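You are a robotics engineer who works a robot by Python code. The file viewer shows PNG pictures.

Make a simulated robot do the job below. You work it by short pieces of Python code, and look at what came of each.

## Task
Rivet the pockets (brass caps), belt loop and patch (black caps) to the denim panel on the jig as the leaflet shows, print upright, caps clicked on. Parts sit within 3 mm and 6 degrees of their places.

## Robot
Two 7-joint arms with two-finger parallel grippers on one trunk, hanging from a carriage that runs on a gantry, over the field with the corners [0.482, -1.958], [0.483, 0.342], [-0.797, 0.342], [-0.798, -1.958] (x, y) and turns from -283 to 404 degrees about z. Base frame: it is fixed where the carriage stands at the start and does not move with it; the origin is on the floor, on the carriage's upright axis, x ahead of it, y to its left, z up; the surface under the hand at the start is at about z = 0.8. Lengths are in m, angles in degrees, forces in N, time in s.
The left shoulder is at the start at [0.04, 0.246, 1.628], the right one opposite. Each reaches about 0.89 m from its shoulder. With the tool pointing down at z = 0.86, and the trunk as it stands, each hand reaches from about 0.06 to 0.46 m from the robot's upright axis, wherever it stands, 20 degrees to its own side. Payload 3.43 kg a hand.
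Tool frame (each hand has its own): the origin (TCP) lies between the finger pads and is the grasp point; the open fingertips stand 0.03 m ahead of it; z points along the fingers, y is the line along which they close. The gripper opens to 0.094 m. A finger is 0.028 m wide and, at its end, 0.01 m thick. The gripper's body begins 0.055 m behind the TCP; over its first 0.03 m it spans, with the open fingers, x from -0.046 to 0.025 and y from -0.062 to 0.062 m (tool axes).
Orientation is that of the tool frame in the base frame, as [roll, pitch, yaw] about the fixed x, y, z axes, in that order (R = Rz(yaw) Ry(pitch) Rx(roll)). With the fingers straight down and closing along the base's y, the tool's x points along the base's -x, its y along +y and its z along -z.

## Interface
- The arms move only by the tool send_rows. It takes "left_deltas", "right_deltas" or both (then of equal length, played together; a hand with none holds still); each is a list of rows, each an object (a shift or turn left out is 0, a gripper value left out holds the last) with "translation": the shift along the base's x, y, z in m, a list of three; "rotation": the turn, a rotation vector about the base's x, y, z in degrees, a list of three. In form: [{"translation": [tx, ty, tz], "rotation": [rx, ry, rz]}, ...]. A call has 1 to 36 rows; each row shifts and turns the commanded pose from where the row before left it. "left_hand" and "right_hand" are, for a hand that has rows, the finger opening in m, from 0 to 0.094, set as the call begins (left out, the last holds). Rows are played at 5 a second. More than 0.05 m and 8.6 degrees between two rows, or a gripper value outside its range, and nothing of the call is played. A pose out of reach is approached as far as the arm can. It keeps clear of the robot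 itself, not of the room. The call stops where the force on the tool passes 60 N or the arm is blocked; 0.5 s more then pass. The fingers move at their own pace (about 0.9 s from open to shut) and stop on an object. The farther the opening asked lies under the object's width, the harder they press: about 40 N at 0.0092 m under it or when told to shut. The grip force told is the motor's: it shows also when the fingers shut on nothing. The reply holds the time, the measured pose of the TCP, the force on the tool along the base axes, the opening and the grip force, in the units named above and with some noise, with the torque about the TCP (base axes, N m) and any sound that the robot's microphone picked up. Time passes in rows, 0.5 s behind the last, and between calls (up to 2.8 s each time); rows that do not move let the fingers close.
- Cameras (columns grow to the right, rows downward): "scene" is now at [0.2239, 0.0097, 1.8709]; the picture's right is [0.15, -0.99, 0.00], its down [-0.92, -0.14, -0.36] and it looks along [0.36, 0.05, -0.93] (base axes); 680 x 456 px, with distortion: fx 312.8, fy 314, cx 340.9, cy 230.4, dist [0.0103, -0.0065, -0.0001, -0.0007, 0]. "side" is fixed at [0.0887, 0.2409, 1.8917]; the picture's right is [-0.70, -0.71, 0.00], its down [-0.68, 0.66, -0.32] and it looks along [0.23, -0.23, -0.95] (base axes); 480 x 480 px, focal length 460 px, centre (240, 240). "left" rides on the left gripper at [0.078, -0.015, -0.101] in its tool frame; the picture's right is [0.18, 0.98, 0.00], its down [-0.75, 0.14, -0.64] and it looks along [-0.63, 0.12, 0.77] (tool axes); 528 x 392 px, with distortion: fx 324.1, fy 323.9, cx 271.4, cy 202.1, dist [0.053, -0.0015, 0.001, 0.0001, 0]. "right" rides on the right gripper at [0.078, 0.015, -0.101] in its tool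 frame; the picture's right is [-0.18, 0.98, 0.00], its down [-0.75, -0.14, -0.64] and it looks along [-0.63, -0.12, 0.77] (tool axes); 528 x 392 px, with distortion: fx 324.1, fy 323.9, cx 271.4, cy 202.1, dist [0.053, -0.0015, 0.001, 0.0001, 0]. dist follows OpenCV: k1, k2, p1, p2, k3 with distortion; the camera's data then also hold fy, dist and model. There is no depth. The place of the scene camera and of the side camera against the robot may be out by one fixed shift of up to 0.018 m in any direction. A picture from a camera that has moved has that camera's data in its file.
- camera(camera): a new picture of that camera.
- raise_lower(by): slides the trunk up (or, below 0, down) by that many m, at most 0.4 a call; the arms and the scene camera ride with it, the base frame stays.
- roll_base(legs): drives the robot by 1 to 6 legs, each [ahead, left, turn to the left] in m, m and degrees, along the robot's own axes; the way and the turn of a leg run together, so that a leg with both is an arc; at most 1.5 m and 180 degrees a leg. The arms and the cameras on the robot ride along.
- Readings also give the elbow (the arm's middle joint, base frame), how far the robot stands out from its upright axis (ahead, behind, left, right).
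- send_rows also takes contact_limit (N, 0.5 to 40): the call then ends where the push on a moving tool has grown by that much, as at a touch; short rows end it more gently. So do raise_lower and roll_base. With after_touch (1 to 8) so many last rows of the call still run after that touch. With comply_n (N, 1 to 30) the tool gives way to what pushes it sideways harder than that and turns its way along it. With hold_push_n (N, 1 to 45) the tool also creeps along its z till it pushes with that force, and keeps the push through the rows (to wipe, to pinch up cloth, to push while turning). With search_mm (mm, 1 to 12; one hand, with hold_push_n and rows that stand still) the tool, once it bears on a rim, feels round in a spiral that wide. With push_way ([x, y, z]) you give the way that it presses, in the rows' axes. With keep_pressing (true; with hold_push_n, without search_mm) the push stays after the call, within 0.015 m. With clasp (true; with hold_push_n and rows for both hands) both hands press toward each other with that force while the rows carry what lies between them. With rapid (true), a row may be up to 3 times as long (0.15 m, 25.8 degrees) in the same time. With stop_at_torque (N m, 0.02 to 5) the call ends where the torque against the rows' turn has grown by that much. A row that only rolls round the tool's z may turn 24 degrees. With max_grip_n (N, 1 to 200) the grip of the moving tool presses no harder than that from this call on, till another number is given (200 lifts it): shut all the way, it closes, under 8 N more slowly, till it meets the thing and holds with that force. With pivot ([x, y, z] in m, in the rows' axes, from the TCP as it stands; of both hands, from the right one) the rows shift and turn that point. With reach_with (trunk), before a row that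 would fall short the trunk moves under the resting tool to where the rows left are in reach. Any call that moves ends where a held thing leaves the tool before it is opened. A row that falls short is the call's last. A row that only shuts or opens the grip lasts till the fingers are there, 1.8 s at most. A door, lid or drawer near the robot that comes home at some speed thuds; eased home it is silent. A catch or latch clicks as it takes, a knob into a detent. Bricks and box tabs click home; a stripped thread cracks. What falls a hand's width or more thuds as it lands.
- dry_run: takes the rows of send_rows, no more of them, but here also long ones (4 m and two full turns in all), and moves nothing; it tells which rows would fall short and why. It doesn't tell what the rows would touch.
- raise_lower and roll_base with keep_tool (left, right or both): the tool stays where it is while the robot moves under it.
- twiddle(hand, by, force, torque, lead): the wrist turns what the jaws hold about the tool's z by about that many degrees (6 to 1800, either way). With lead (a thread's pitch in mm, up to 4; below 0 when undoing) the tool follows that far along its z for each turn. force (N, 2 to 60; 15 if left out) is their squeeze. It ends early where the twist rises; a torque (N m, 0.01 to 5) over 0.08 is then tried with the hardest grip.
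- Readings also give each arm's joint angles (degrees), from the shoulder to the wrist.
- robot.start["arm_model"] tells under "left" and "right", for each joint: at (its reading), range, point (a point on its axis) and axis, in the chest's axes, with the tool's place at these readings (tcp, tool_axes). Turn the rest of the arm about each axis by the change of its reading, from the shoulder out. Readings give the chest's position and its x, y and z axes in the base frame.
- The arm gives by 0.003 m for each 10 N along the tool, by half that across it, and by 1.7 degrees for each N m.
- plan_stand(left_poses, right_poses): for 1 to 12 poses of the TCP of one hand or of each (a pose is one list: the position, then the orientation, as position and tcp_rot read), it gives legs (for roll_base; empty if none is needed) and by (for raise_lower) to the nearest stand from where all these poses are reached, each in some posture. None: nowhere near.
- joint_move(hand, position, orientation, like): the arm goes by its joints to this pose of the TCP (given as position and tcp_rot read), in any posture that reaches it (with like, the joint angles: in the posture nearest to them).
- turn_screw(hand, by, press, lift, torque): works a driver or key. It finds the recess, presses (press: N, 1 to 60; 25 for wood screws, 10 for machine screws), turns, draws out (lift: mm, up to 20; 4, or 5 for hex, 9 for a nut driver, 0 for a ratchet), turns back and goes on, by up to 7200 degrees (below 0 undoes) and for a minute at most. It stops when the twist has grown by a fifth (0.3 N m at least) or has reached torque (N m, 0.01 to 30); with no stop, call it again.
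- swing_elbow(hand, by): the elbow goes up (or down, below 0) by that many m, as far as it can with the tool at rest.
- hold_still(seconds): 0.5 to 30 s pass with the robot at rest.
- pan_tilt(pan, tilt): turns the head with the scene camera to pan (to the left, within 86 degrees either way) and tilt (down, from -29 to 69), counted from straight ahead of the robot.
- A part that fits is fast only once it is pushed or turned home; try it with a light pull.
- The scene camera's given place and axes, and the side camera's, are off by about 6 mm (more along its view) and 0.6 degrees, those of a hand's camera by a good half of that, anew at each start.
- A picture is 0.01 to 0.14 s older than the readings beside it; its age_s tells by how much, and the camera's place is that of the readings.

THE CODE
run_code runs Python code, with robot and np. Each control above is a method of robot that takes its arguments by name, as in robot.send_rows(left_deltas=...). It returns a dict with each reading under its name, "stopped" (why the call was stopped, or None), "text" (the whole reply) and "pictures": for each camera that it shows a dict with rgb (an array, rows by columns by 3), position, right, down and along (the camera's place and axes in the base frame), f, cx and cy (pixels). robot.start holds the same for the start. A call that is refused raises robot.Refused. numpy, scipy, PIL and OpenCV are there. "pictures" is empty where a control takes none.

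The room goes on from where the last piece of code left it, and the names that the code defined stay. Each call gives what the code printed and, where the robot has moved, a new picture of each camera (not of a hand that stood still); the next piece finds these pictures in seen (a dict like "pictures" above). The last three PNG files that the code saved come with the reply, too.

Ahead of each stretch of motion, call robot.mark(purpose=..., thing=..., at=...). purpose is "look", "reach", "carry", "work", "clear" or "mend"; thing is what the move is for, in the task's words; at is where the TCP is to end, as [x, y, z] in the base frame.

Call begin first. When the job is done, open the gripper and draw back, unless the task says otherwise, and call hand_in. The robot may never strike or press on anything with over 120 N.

Request:
begin()

```text
The code runs in /workdir/runs/start0.
time_s: 0.0
left_position: [0.4493, 0.1159, 1.1143]
left_tcp_rot: [179.9, 0.1, -179.9]
left_wrist_force: [1.0, 0.2, -0.3]
left_wrist_torque: [-0.01, 0.02, 0.0]
left_gripper_width: 0.094
left_grasp_force: 0.0
left_joint angles: [5.8, -1.9, -17.5, 90.6, -0.8, -96.7, 18.3]
left_elbow: [0.1032, 0.2279, 1.2943]
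right_position: [0.3024, -0.5496, 1.1402]
right_tcp_rot: [-179.9, 0.0, -180.0]
right_wrist_force: [0.0, -0.7, -0.2]
right_wrist_torque: [0.0, 0.0, -0.01]
right_gripper_width: 0.0942
right_grasp_force: 0.0
right_joint angles: [-8.5, 79.2, -21.7, 94.4, -60.5, -12.9, 92.3]
right_elbow: [0.0574, -0.5777, 1.5509]
trunk travel left (down, up): [-0.781, 0.0]
robot x, y, heading: [0.0022, -0.002, -0.2]
stands out: [0.498, 0.094, 0.305, 0.641]
chest position: [-0.0001, -0.0006, 1.6272]
chest axes: [[1.0, 0.0, 0.0], [0.0, 1.0, 0.0], [0.0, 0.0, 1.0]]
head pan, tilt: [8.7, 68.8]
at 0 s; pictures: scene, right, left, side
```

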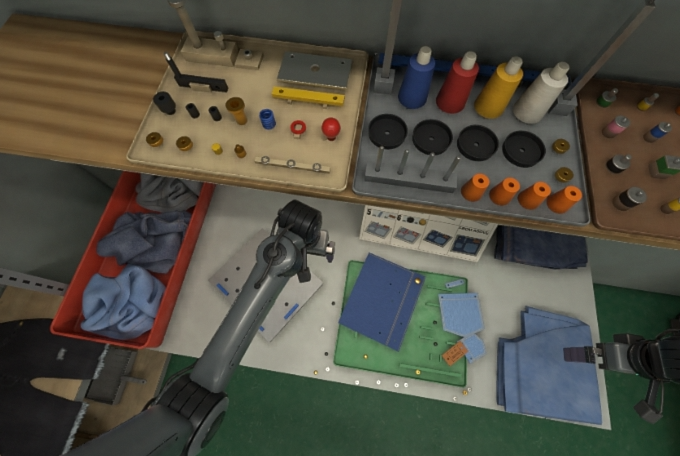

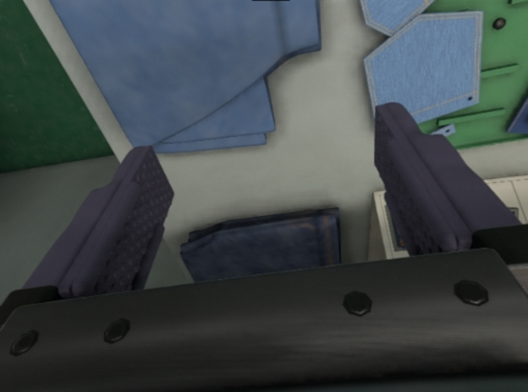

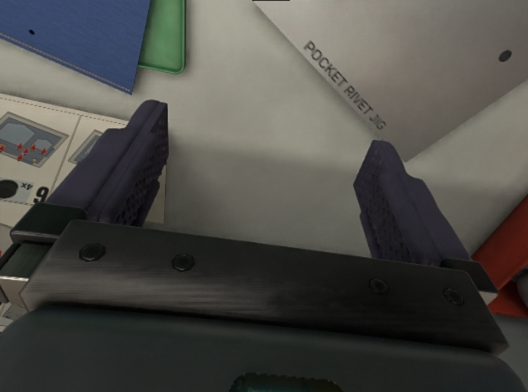

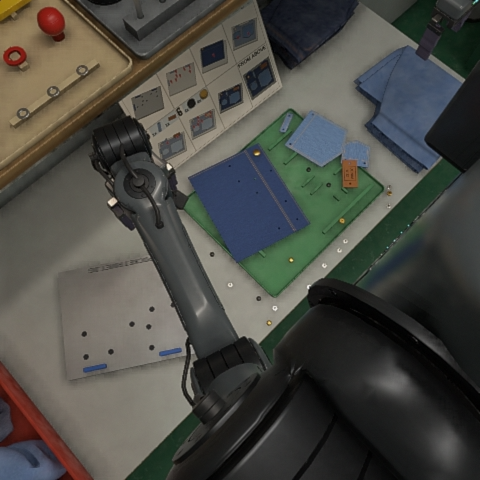

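```python
import cv2, pickle
from PIL import Image
S=robot.start
print(S.keys())
for k,v in S['pictures'].items():
    print(k,{a:(b if a!='rgb' else b.shape) for a,b in v.items()})
print(S['arm_model'])
def crop(p,x0,y0,x1,y1,s,name):
    im=p['rgb'] if isinstance(p,dict) else p
    c=im[y0:y1,x0:x1]
    c=cv2.resize(c,None,fx=s,fy=s,interpolation=cv2.INTER_CUBIC)
    Image.fromarray(c).save(name)
P0=S['pictures']
crop(P0['scene'],300,190,520,410,5,'a.png')
crop(P0['side'],110,0,300,190,6,'b.png')
crop(P0['side'],170,90,410,340,5,'c.png')
```

```text
dict_keys(['stopped', 'text', 'time_s', 'left_position', 'left_tcp_rot', 'left_wrist_force', 'left_wrist_torque', 'left_gripper_width', 'left_grasp_force', 'left_joint angles', 'left_elbow', 'right_position', 'right_tcp_rot', 'right_wrist_force', 'right_wrist_torque', 'right_gripper_width', 'right_grasp_force', 'right_joint angles', 'right_elbow', 'trunk travel left (down, up)', 'robot x, y, heading', 'stands out', 'chest position', 'chest axes', 'head pan, tilt', 'pictures', 'arm_model'])
scene {'position': array([0.2239, 0.0097, 1.8709]), 'right': array([ 0.1511, -0.9885,  0.    ]), 'down': array([-0.9213, -0.1408, -0.3624]), 'along': array([ 0.3582,  0.0548, -0.932 ]), 'f': 312.8, 'cx': 340.9, 'cy': 230.4, 'fy': 314.0, 'dist': array([ 0.0103, -0.0065, -0.0001, -0.0007,  0.    ]), 'model': 'radial', 'age_s': 0.032, 'rgb': (456, 680, 3)}
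right {'position': array([ 0.2255, -0.534 ,  1.2411]), 'right': array([ 1.841e-01,  9.829e-01, -6.000e-04]), 'down': array([ 0.7529, -0.1406,  0.6429]), 'along': array([ 0.6318, -0.1188, -0.7659]), 'f': 324.1, 'cx': 271.4, 'cy': 202.1, 'fy': 323.9, 'dist': array([ 0.053 , -0.0015,  0.001 ,  0.0001,  0.    ]), 'model': 'radial', 'age_s': 0.027, 'rgb': (392, 528, 3)}
left {'position': array([0.3701, 0.1011, 1.2159]), 'right': array([-0.1838,  0.983 ,  0.    ]), 'down': array([0.7533, 0.1408, 0.6425]), 'along': array([ 0.6315,  0.118 , -0.7663]), 'f': 324.1, 'cx': 271.4, 'cy': 202.1, 'fy': 323.9, 'dist': array([ 0.053 , -0.0015,  0.001 ,  0.0001,  0.    ]), 'model': 'radial', 'age_s': 0.031, 'rgb': (392, 528, 3)}
side {'position': array([0.0887, 0.2409, 1.8917]), 'right': array([-0.7008, -0.7134,  0.    ]), 'down': array([-0.6751,  0.6632, -0.323 ]), 'along': array([ 0.2304, -0.2263, -0.9464]), 'f': 460.0, 'cx': 240.0, 'cy': 240.0, 'age_s': 0.031, 'rgb': (480, 480, 3)}
{'left': {'at': [5.75, -1.91, -17.46, 90.61, -0.78, -96.67, 18.34], 'range': [[-66.0, 170.0], [-23.0, 147.0], [-147.0, 147.0], [2.0, 144.0], [-84.0, 84.0], [-115.0, 115.0], [-172.0, 172.0]], 'point': [[0.04, 0.1732, 0.0], [0.04, 0.2462, 0.0], [0.0502, 0.2428, -0.1011], [0.1036, 0.2255, -0.3336], [0.3751, 0.1396, -0.3318], [0.4488, 0.1152, -0.3227], [0.4488, 0.1152, -0.3777]], 'axis': [[0.0, -1.0, 0.0], [0.995, 0.0, 0.1003], [-0.1002, 0.0334, 0.9944], [-0.3017, -0.9534, 0.0016], [-0.1103, 0.0365, 0.9932], [-0.3145, -0.9492, 0.0], [0.0, 0.0, 1.0]], 'slides': [False, False, False, False, False, False, False], 'tcp': [0.4488, 0.1152, -0.5127], 'tool_axes': [[-1.0, -0.0001, 0.0], [-0.0001, 1.0, 0.0], [0.0, 0.0, -1.0]]}, 'right': {'at': [-8.48, 79.19, -21.71, 94.41, -60.46, -12.9, 92.32], 'range': [[-66.0, 170.0],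 [-23.0, 147.0], [-147.0, 147.0], [2.0, 144.0], [-84.0, 84.0], [-115.0, 115.0], [-172.0, 172.0]], 'point': [[0.04, -0.1732, 0.0], [0.04, -0.2462, 0.0], [0.0372, -0.346, -0.0188], [0.0577, -0.5768, -0.0784], [0.3037, -0.5663, -0.2214], [0.303, -0.5488, -0.2976], [0.303, -0.5488, -0.3526]], 'axis': [[0.0, -1.0, 0.0], [-0.9891, 0.0, 0.1474], [-0.0277, -0.9822, -0.1856], [0.5004, -0.1743, 0.8481], [0.039, -0.974, -0.2232], [0.9992, 0.04, 0.0], [0.0, -0.0001, -1.0]], 'slides': [False, False, False, False, False, False, False], 'tcp': [0.303, -0.5489, -0.4876], 'tool_axes': [[-1.0, 0.0004, 0.0], [0.0004, 1.0, -0.0001], [0.0, -0.0001, -1.0]]}}
at 0 s; pictures: a.png, b.png, c.png
```

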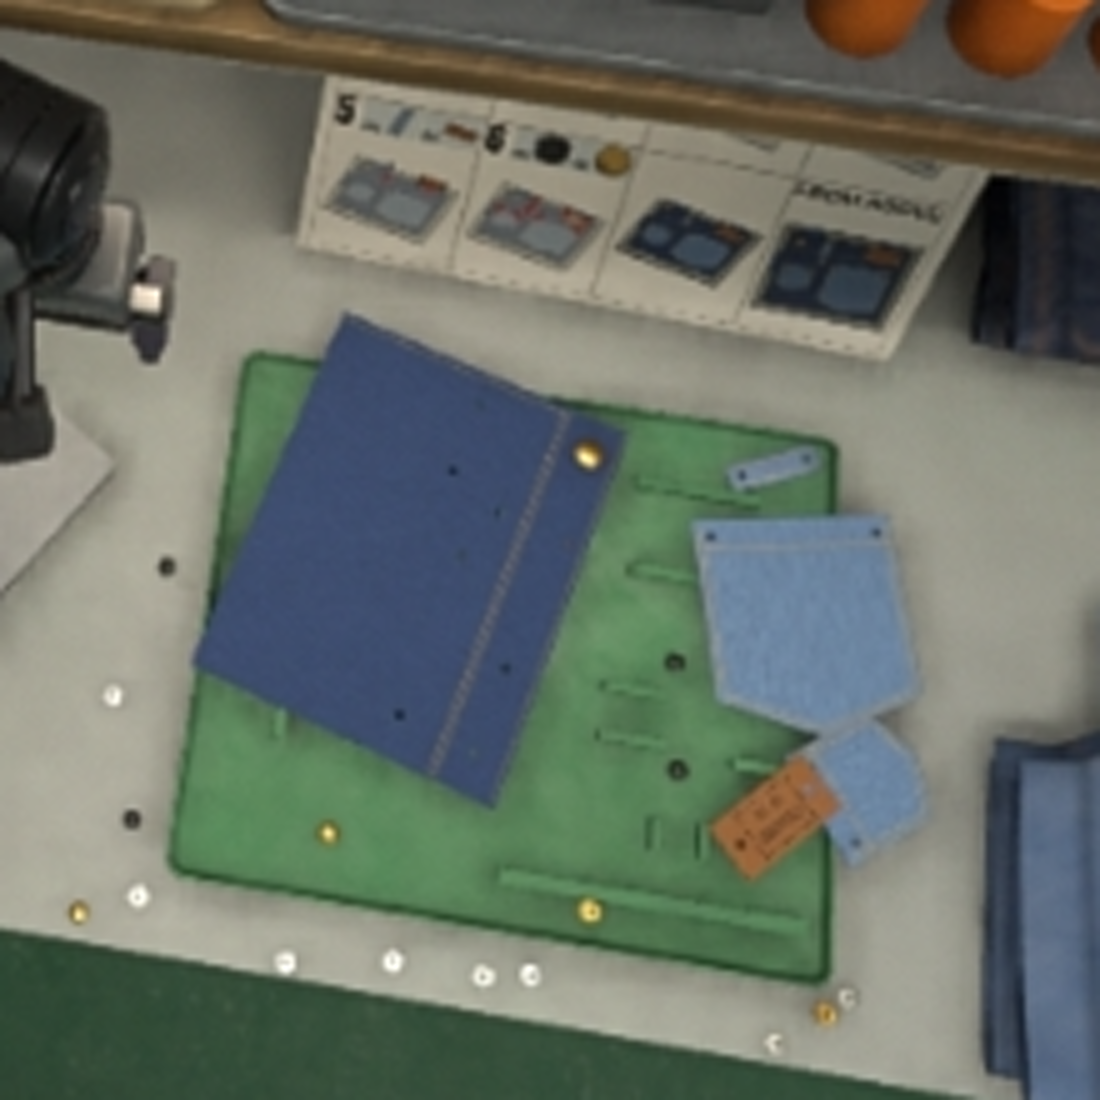

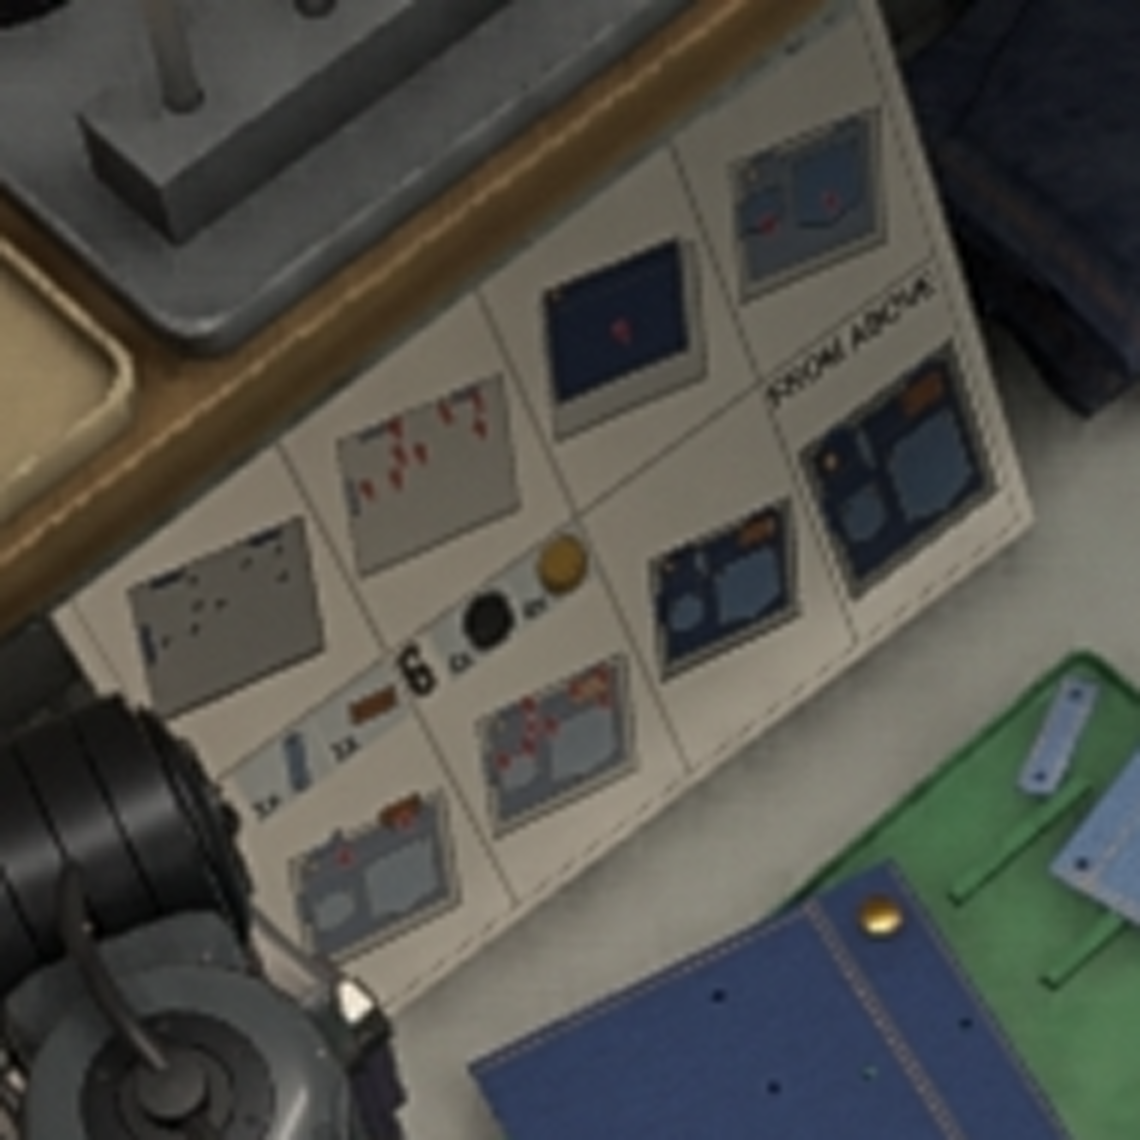

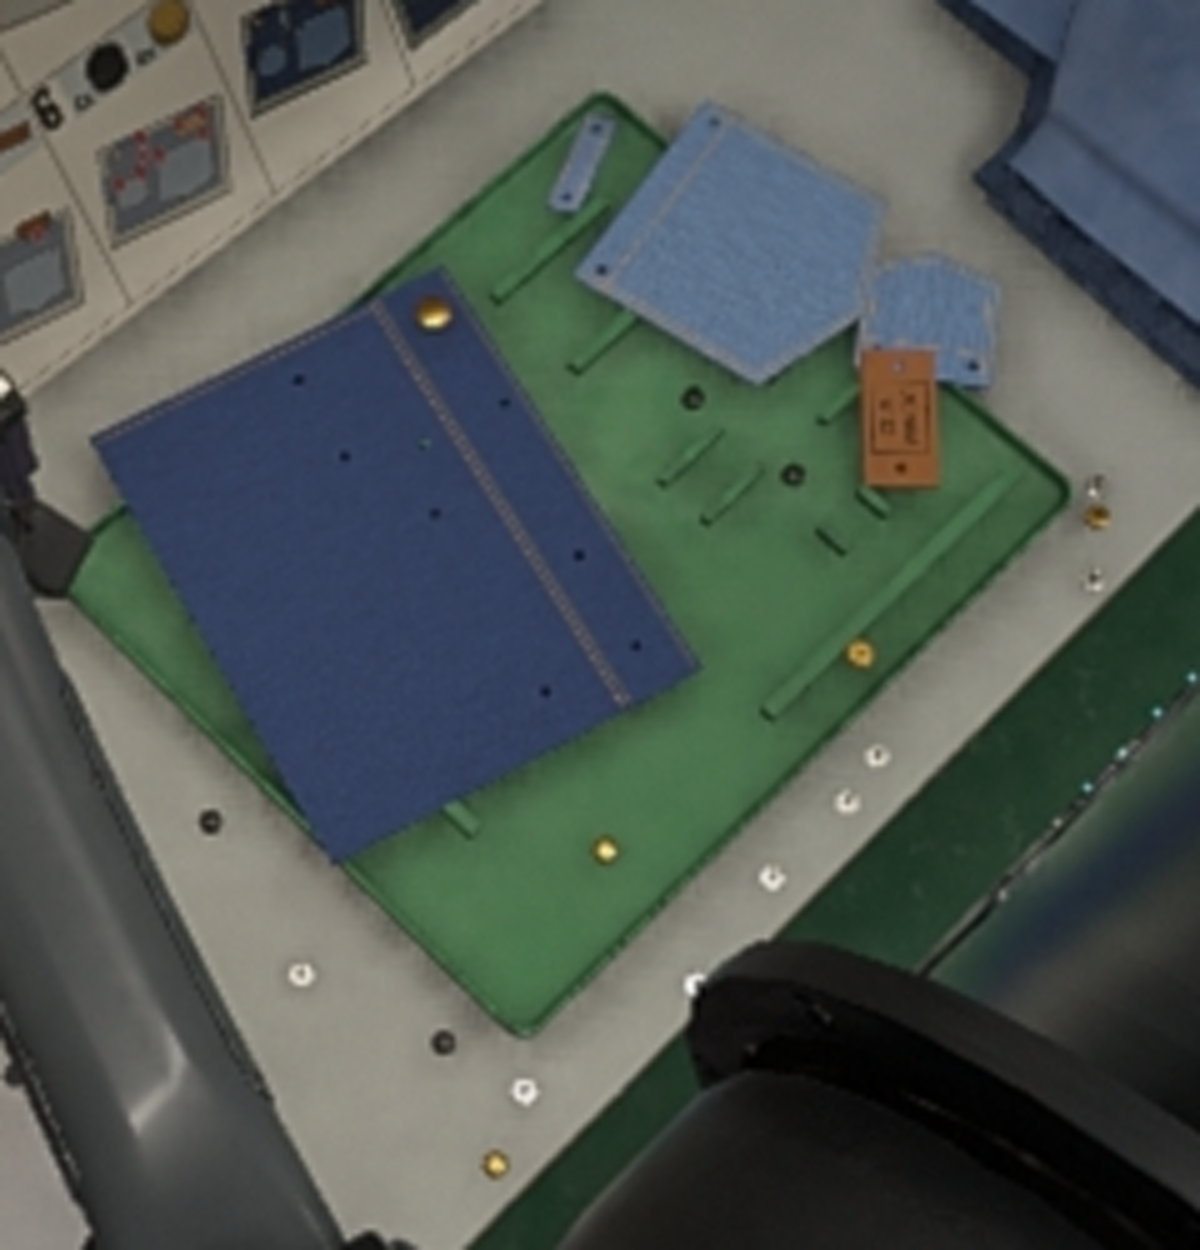

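```python
from scipy.spatial.transform import Rotation as Rot
def grab(cam,n=8):
    ps=[]
    for i in range(n):
        r=robot.camera(camera=cam)
        p=r['pictures'][cam] if 'pictures' in r else r
        ps.append(p)
    q=dict(ps[-1]); q['rgb']=np.clip(np.mean([p['rgb'].astype(float) for p in ps],0)+.5,0,255).astype(np.uint8)
    q['position']=np.mean([p['position'] for p in ps],0)
    q['r']=r
    return q
def KD(p):
    K=np.array([[p['f'],0,p['cx']],[0,p.get('fy',p['f']),p['cy']],[0,0,1.]])
    D=np.array(p.get('dist',np.zeros(5)),float)
    return K,D
def RC(p):
    R=np.array([p['right'],p['down'],p['along']],float)
    u,s,vt=np.linalg.svd(R); return u@vt
def proj(p,X):
    X=np.atleast_2d(np.array(X,float)); K,D=KD(p)
    c=(X-p['position'])@RC(p).T
    x=c[:,0]/c[:,2]; y=c[:,1]/c[:,2]; r2=x*x+y*y
    f=1+D[0]*r2+D[1]*r2**2+D[4]*r2**3
    xd=x*f+2*D[2]*x*y+D[3]*(r2+2*x*x); yd=y*f+D[2]*(r2+2*y*y)+2*D[3]*x*y
    return np.stack([K[0,0]*xd+K[0,2],K[1,1]*yd+K[1,2]],1)
def ray(p,uv):
    K,D=KD(p); uv=np.atleast_2d(np.array(uv,float))
    n=cv2.undistortPoints(uv.reshape(-1,1,2),K,D).reshape(-1,2)
    d=np.c_[n,np.ones(len(n))]@RC(p)
    return d/np.linalg.norm(d,axis=1,keepdims=True)
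def onz(p,uv,z):
    d=ray(p,uv); t=(z-p['position'][2])/d[:,2]
    return p['position']+d*t[:,None]
def tri(ps,uvs):
    A=np.zeros((3,3)); b=np.zeros(3)
    for p,uv in zip(ps,uvs):
        d=ray(p,uv)[0]; M=np.eye(3)-np.outer(d,d); A+=M; b+=M@p['position']
    X=np.linalg.solve(A,b)
    return X,[np.round(proj(p,X)[0]-uv,1) for p,uv in zip(ps,uvs)]
def top(p,x0,x1,y0,y1,z,res=0.0005,name=None,grid=0.05,gain=1.0):
    # picture: up = +x, right = -y
    xs=np.arange(x1,x0,-res); ys=np.arange(y1,y0,-res)
    X,Y=np.meshgrid(xs,ys,indexing='ij')
    uv=proj(p,np.c_[X.ravel(),Y.ravel(),np.full(X.size,z)]).astype(np.float32)
    im=cv2.remap(p['rgb'],uv[:,0].reshape(X.shape),uv[:,1].reshape(X.shape),cv2.INTER_CUBIC)
    im=np.clip(im.astype(float)*gain,0,255).astype(np.uint8)
    if grid:
        for x in np.arange(np.ceil(x0/grid)*grid,x1,grid):
            r=int(round((x1-x)/res)); cv2.line(im,(0,r),(12,r),(255,0,0),1); cv2.putText(im,'%.3f'%x,(14,r+4),0,0.4,(255,0,0),1)
            for y in np.arange(np.ceil(y0/grid)*grid,y1,grid):
                c=int(round((y1-y)/res)); cv2.drawMarker(im,(c,r),(255,0,0),cv2.MARKER_CROSS,5,1)
        for y in np.arange(np.ceil(y0/grid)*grid,y1,grid):
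            c=int(round((y1-y)/res)); cv2.line(im,(c,0),(c,12),(255,0,0),1); cv2.putText(im,'%.3f'%y,(c-20,24),0,0.4,(255,0,0),1)
    if name: Image.fromarray(im).save(name)
    return im
sc0=grab('scene'); sd0=grab('side'); l0=grab('left'); r0=grab('right')
print(sc0['r']['text'])
top(sc0,0.15,0.75,-0.45,0.45,0.8,0.0007,'a.png')
top(sd0,0.15,0.75,-0.45,0.45,0.8,0.0007,'b.png')
crop(sc0,0,0,680,456,2,'c.png')
```

```text
taken
at 0 s; pictures: a.png, b.png, c.png
```

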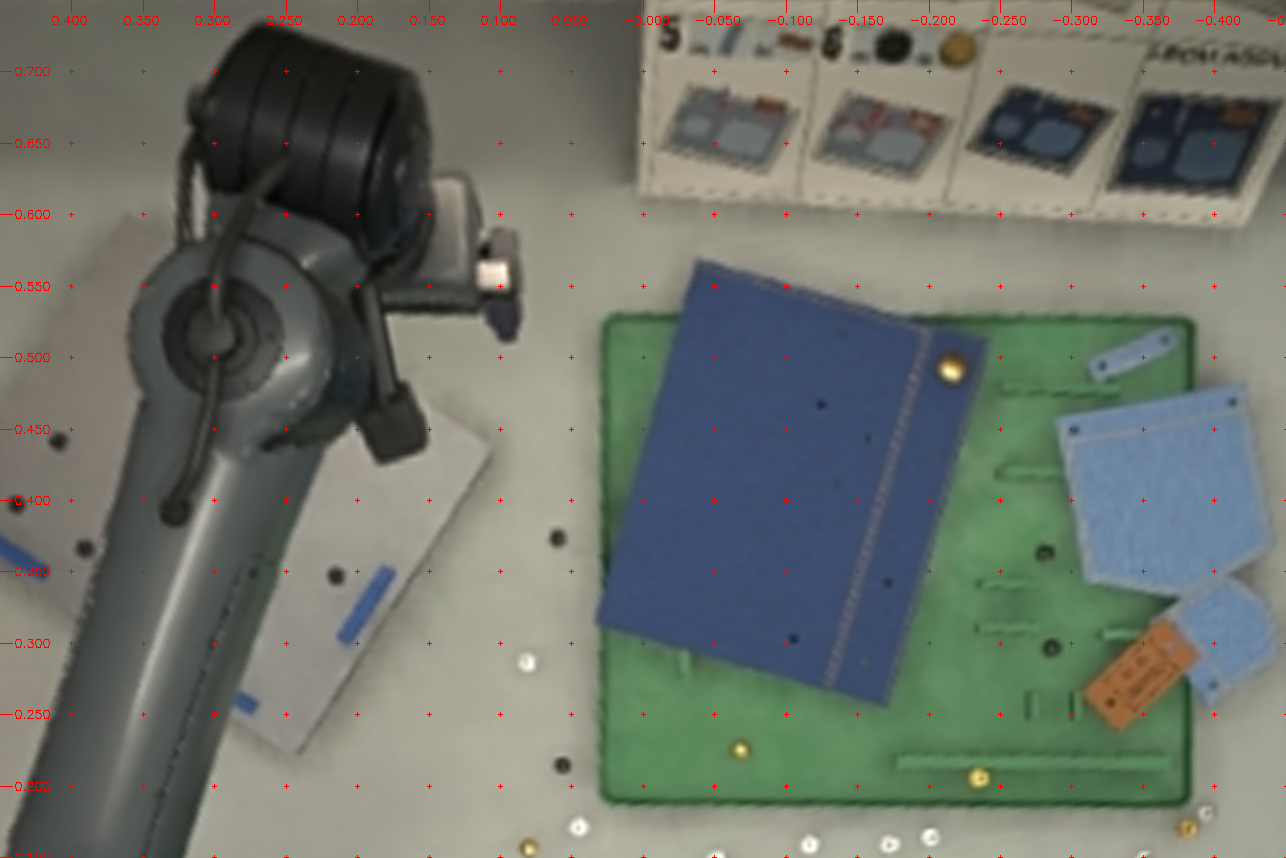

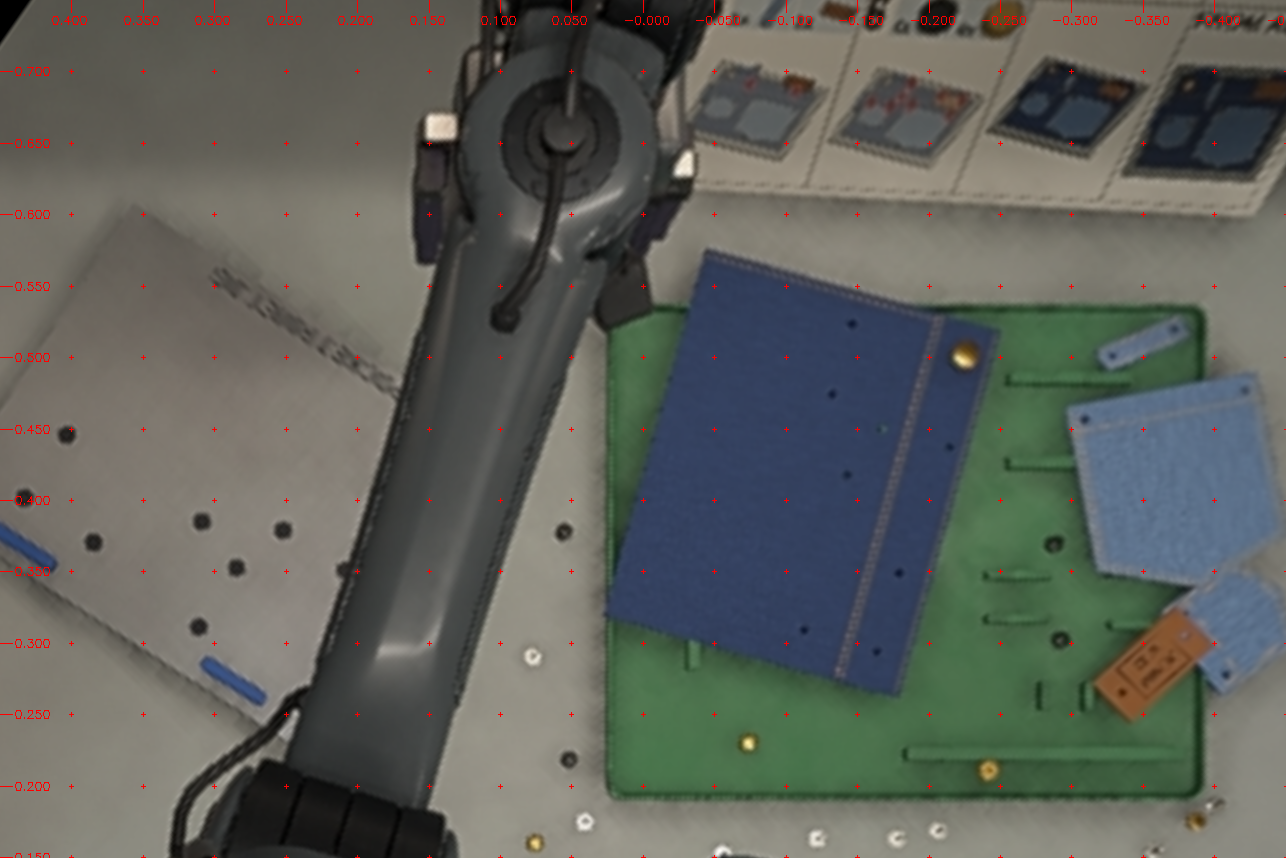

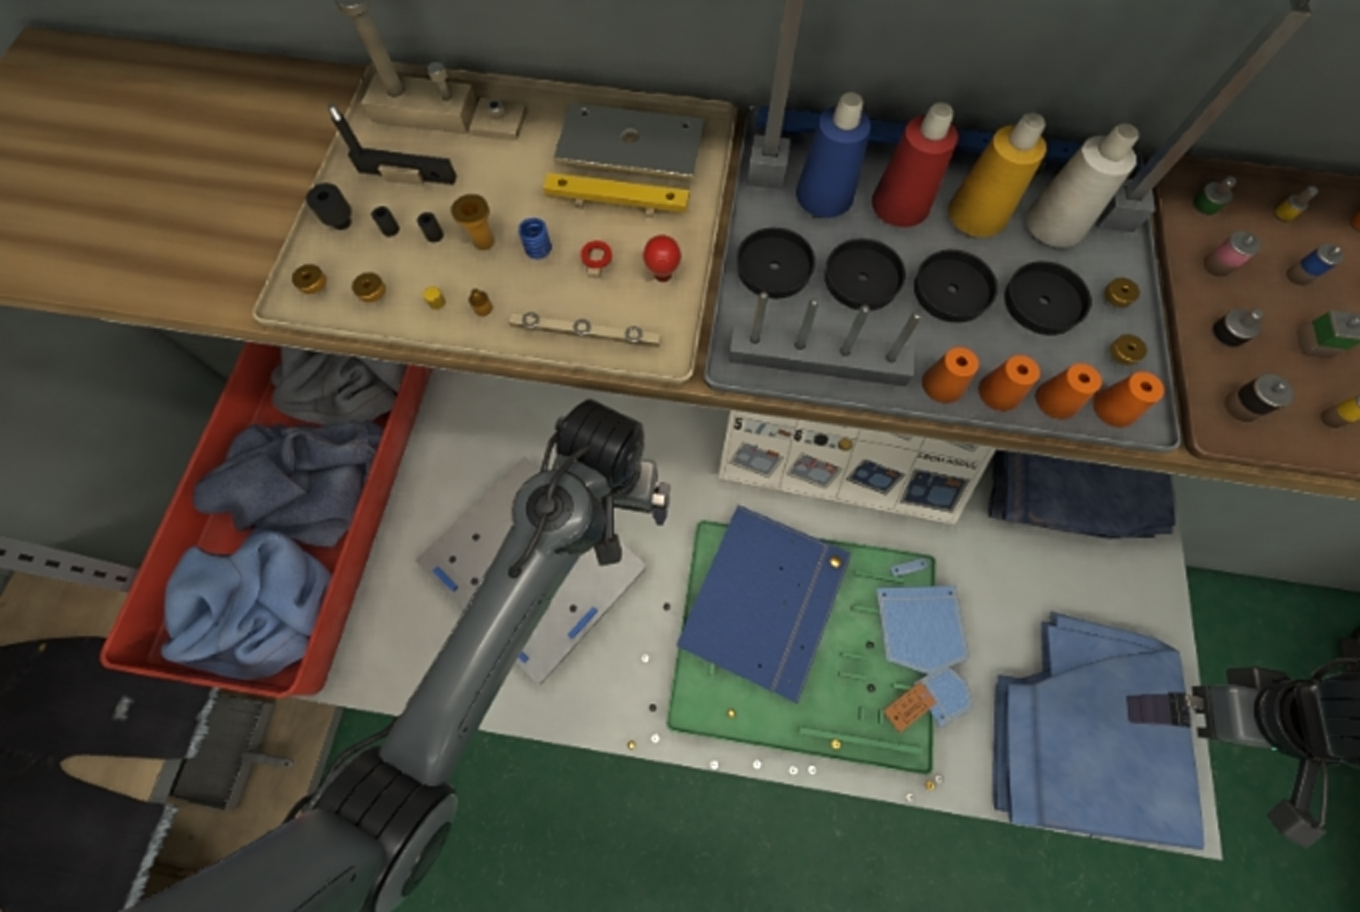

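```python
crop(l0,0,0,528,392,2.4,'a.png')
crop(r0,0,0,528,392,2.4,'b.png')
top(sd0,0.10,0.62,-0.5,0.5,0.8,0.0007,'c.png')
```

```text
at 0 s; pictures: a.png, b.png, c.png
```

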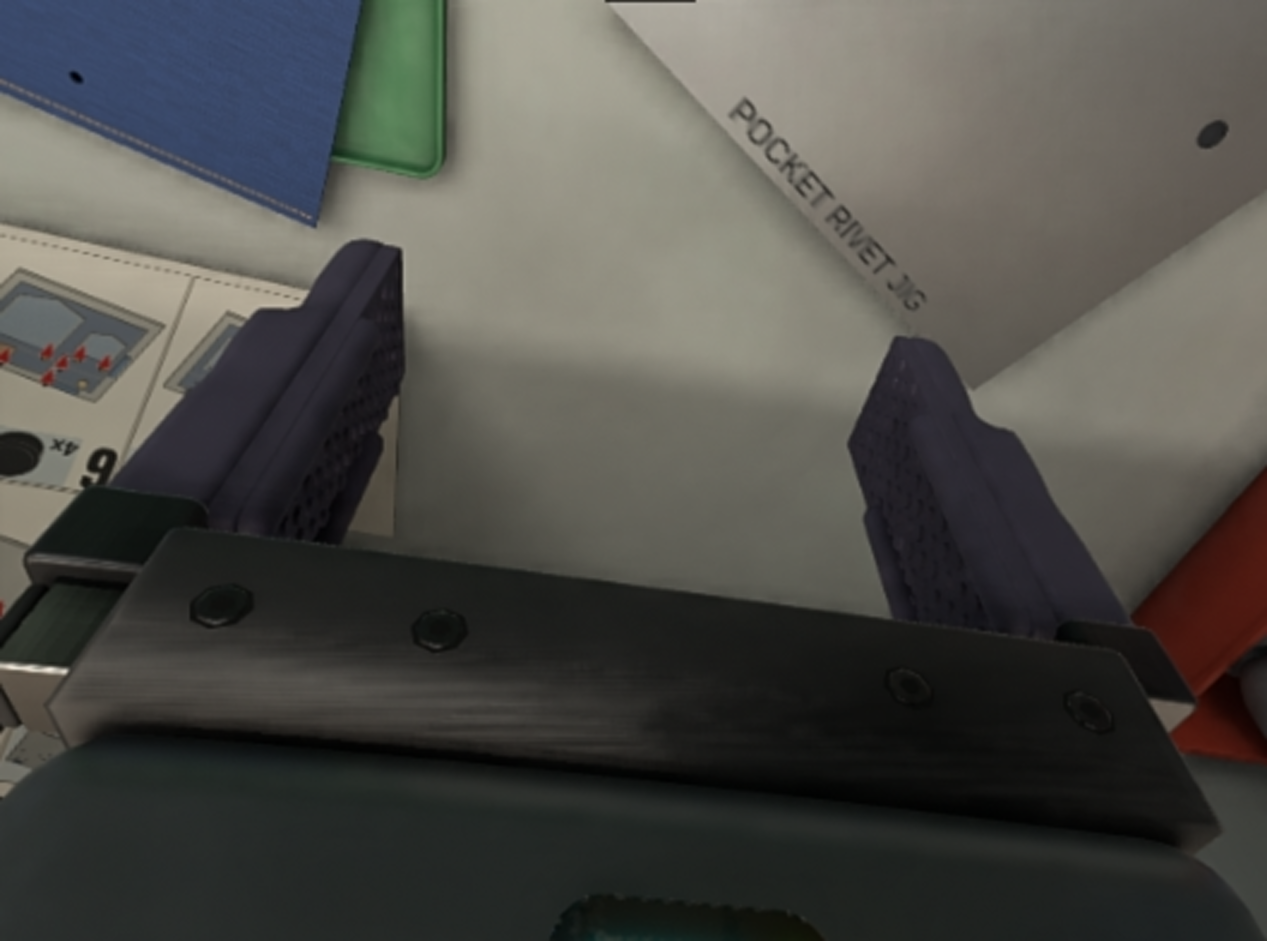

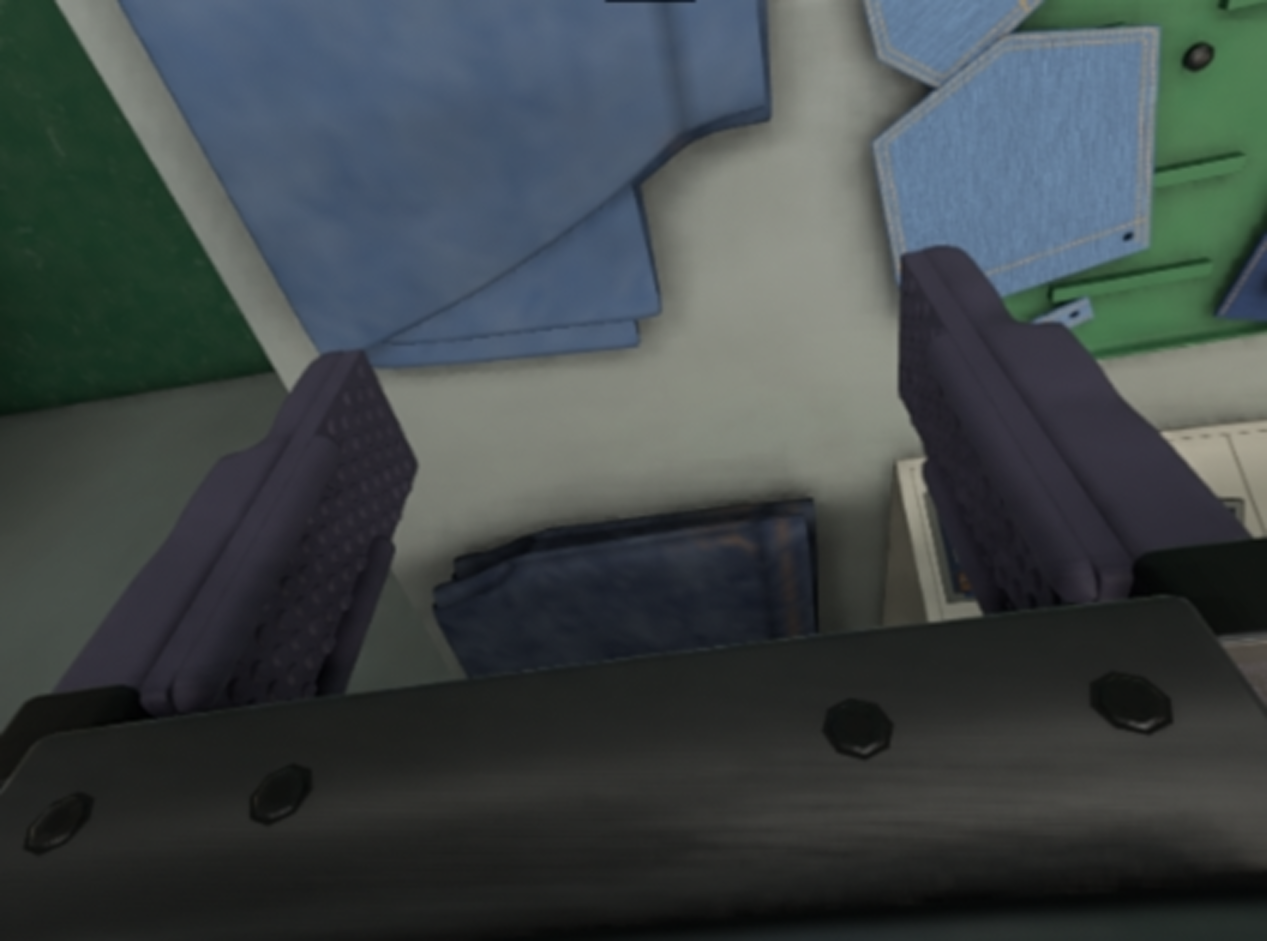

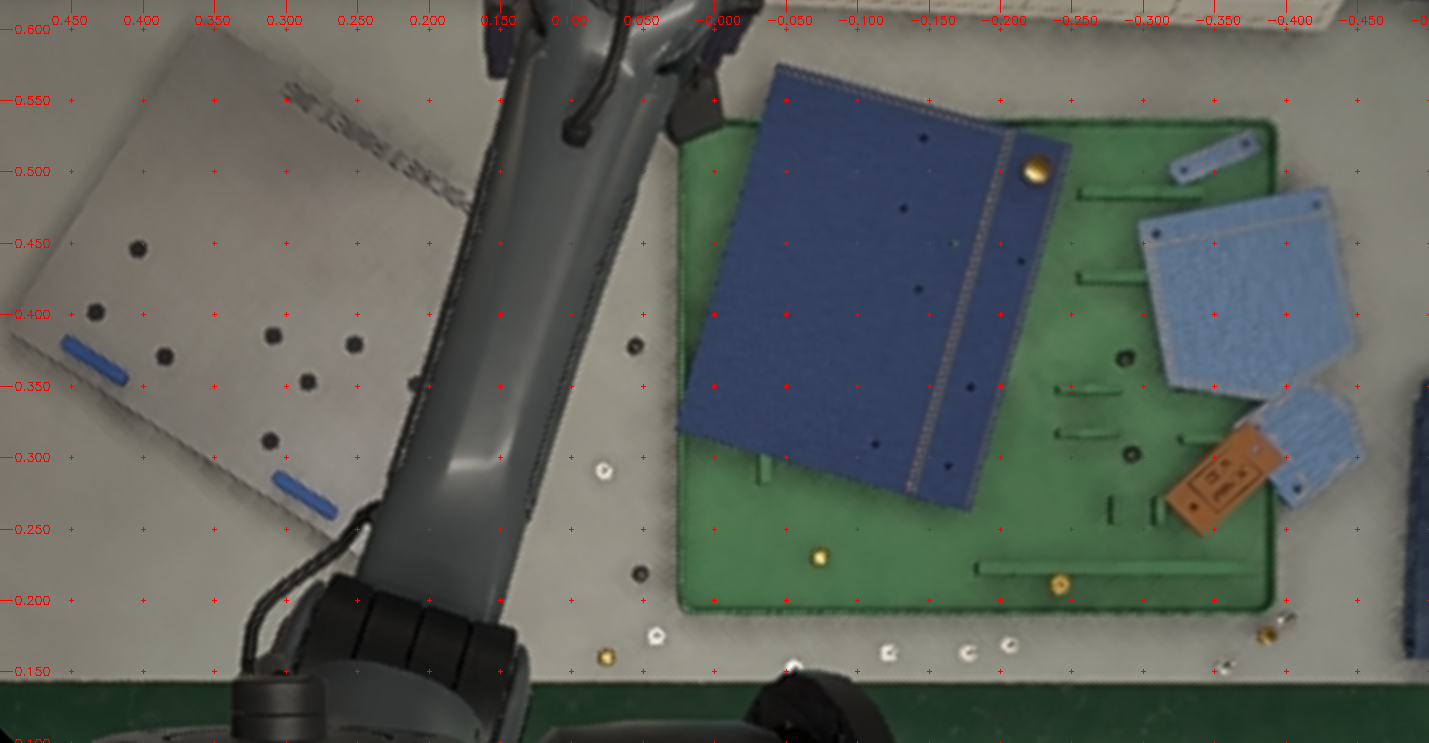

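```python
def uc(x,y,s,x0=0,y0=0): return np.array([x0+(x+.5)/s-.5,y0+(y+.5)/s-.5])
SC=lambda x,y: uc(x,y,5,300,190); SD=lambda x,y: uc(x,y,5,170,90); H=lambda x,y: uc(x,y,2.4)
print('panel corner',tri([l0,sc0,sd0],[H(317,227),SC(346,312),SD(91,440)]))
print('panel hole',tri([l0,sc0,sd0],[H(76,77),SC(481,404),SD(298,380)]))
print('tray corner',tri([l0,sc0],[H(440,173),SC(247,354)]))
print('pocket hole',tri([r0,sc0,sd0],[H(1128,237),SC(711,537),SD(602,270)]))
print('loop hole',tri([r0,sc0,sd0],[H(1075,315),SC(741,476),SD(567,197)]))
print('black cap',tri([r0,sc0,sd0],[H(1198,56),SC(675,662),SD(693,398)]))
print('pocket c1',tri([r0,sc0,sd0],[H(1159,28),SC(717,699),SD(760,386)]))
print('pocket c2',tri([r0,sc0,sd0],[H(874,143),SC(921,690),SD(889,204)]))
print('panel c2',tri([r0,sc0,sd0],[H(1217,316),SC(627,431),SD(443,267)]))
print('jig corner',tri([l0,sc0,sd0],[H(973,390),uc(530,457,2),np.array([57.5,272])]))
print('jig hole',tri([l0,sc0,sd0],[H(1212,134),uc(476,537,2),np.array([84,334])]))
print('shelf red ball',tri([sc0,sd0],[uc(661,255,2),np.array([51,20])]))
print('shelf ring',tri([sc0,sd0],[uc(634,334,2),np.array([81,70])]))
print('shelf ring',tri([sc0,sd0],[uc(531,320,2),np.array([23,113])]))
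crop(sd0,0,0,480,480,2.4,'a.png')
```

```text
panel corner (array([ 0.5612059 , -0.038114  ,  0.82139655]), [array([0.6, 3.6]), array([0.1, 0.3]), array([0.9, 0.9])])
panel hole (array([ 0.51108081, -0.13698118,  0.82138056]), [array([-0.7,  3.2]), array([ 0. , -0.1]), array([0.6, 1.3])])
tray corner (array([0.51606466, 0.02561178, 0.83160841]), [array([0.7, 2.5]), array([0.2, 0.8])])
pocket hole (array([ 0.45081361, -0.30308861,  0.80776549]), [array([ 1.2, -1.1]), array([ 1., -1.]), array([0.1, 1.2])])
loop hole (array([ 0.49588865, -0.32280832,  0.80649768]), [array([ 1.3, -1.4]), array([ 1.1, -1. ]), array([0. , 1.1])])
black cap (array([ 0.36650704, -0.28524717,  0.79902624]), [array([ 1.3, -0.6]), array([ 1.1, -0.8]), array([0.1, 1.4])])
pocket c1 (array([ 0.34599609, -0.31114751,  0.80786781]), [array([ 1.5, -2. ]), array([ 1.2, -0.7]), array([-0.4,  1. ])])
pocket c2 (array([ 0.37117877, -0.44208135,  0.80862033]), [array([ 1.1, -1.4]), array([ 1.4, -0.5]), array([-0.5,  1. ])])
panel c2 (array([ 0.51278462, -0.24304385,  0.80852472]), [array([ 1. , -0.6]), array([ 0.9, -0.5]), array([-0.3,  0.9])])
jig corner (array([0.60918755, 0.35694081, 0.78642396]), [array([-0.7,  1.6]), array([-0.3, -0.8]), array([1.9, 1.3])])
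jig hole (array([0.44384747, 0.40703327, 0.78954768]), [array([1.9, 3.3]), array([ 1.5, -0. ]), array([0.6, 1.8])])
shelf red ball (array([0.60004492, 0.08740869, 1.40751306]), [array([-0.3, -1.2]), array([1.6, 1.1])])
shelf ring (array([0.53000001, 0.10178793, 1.38261345]), [array([-0.5, -1.4]), array([1.9, 1.1])])
shelf ring (array([0.52878868, 0.19703002, 1.38402259]), [array([-0.4, -1.1]), array([1.6, 0.9])])
at 0 s; pictures: a.png
```

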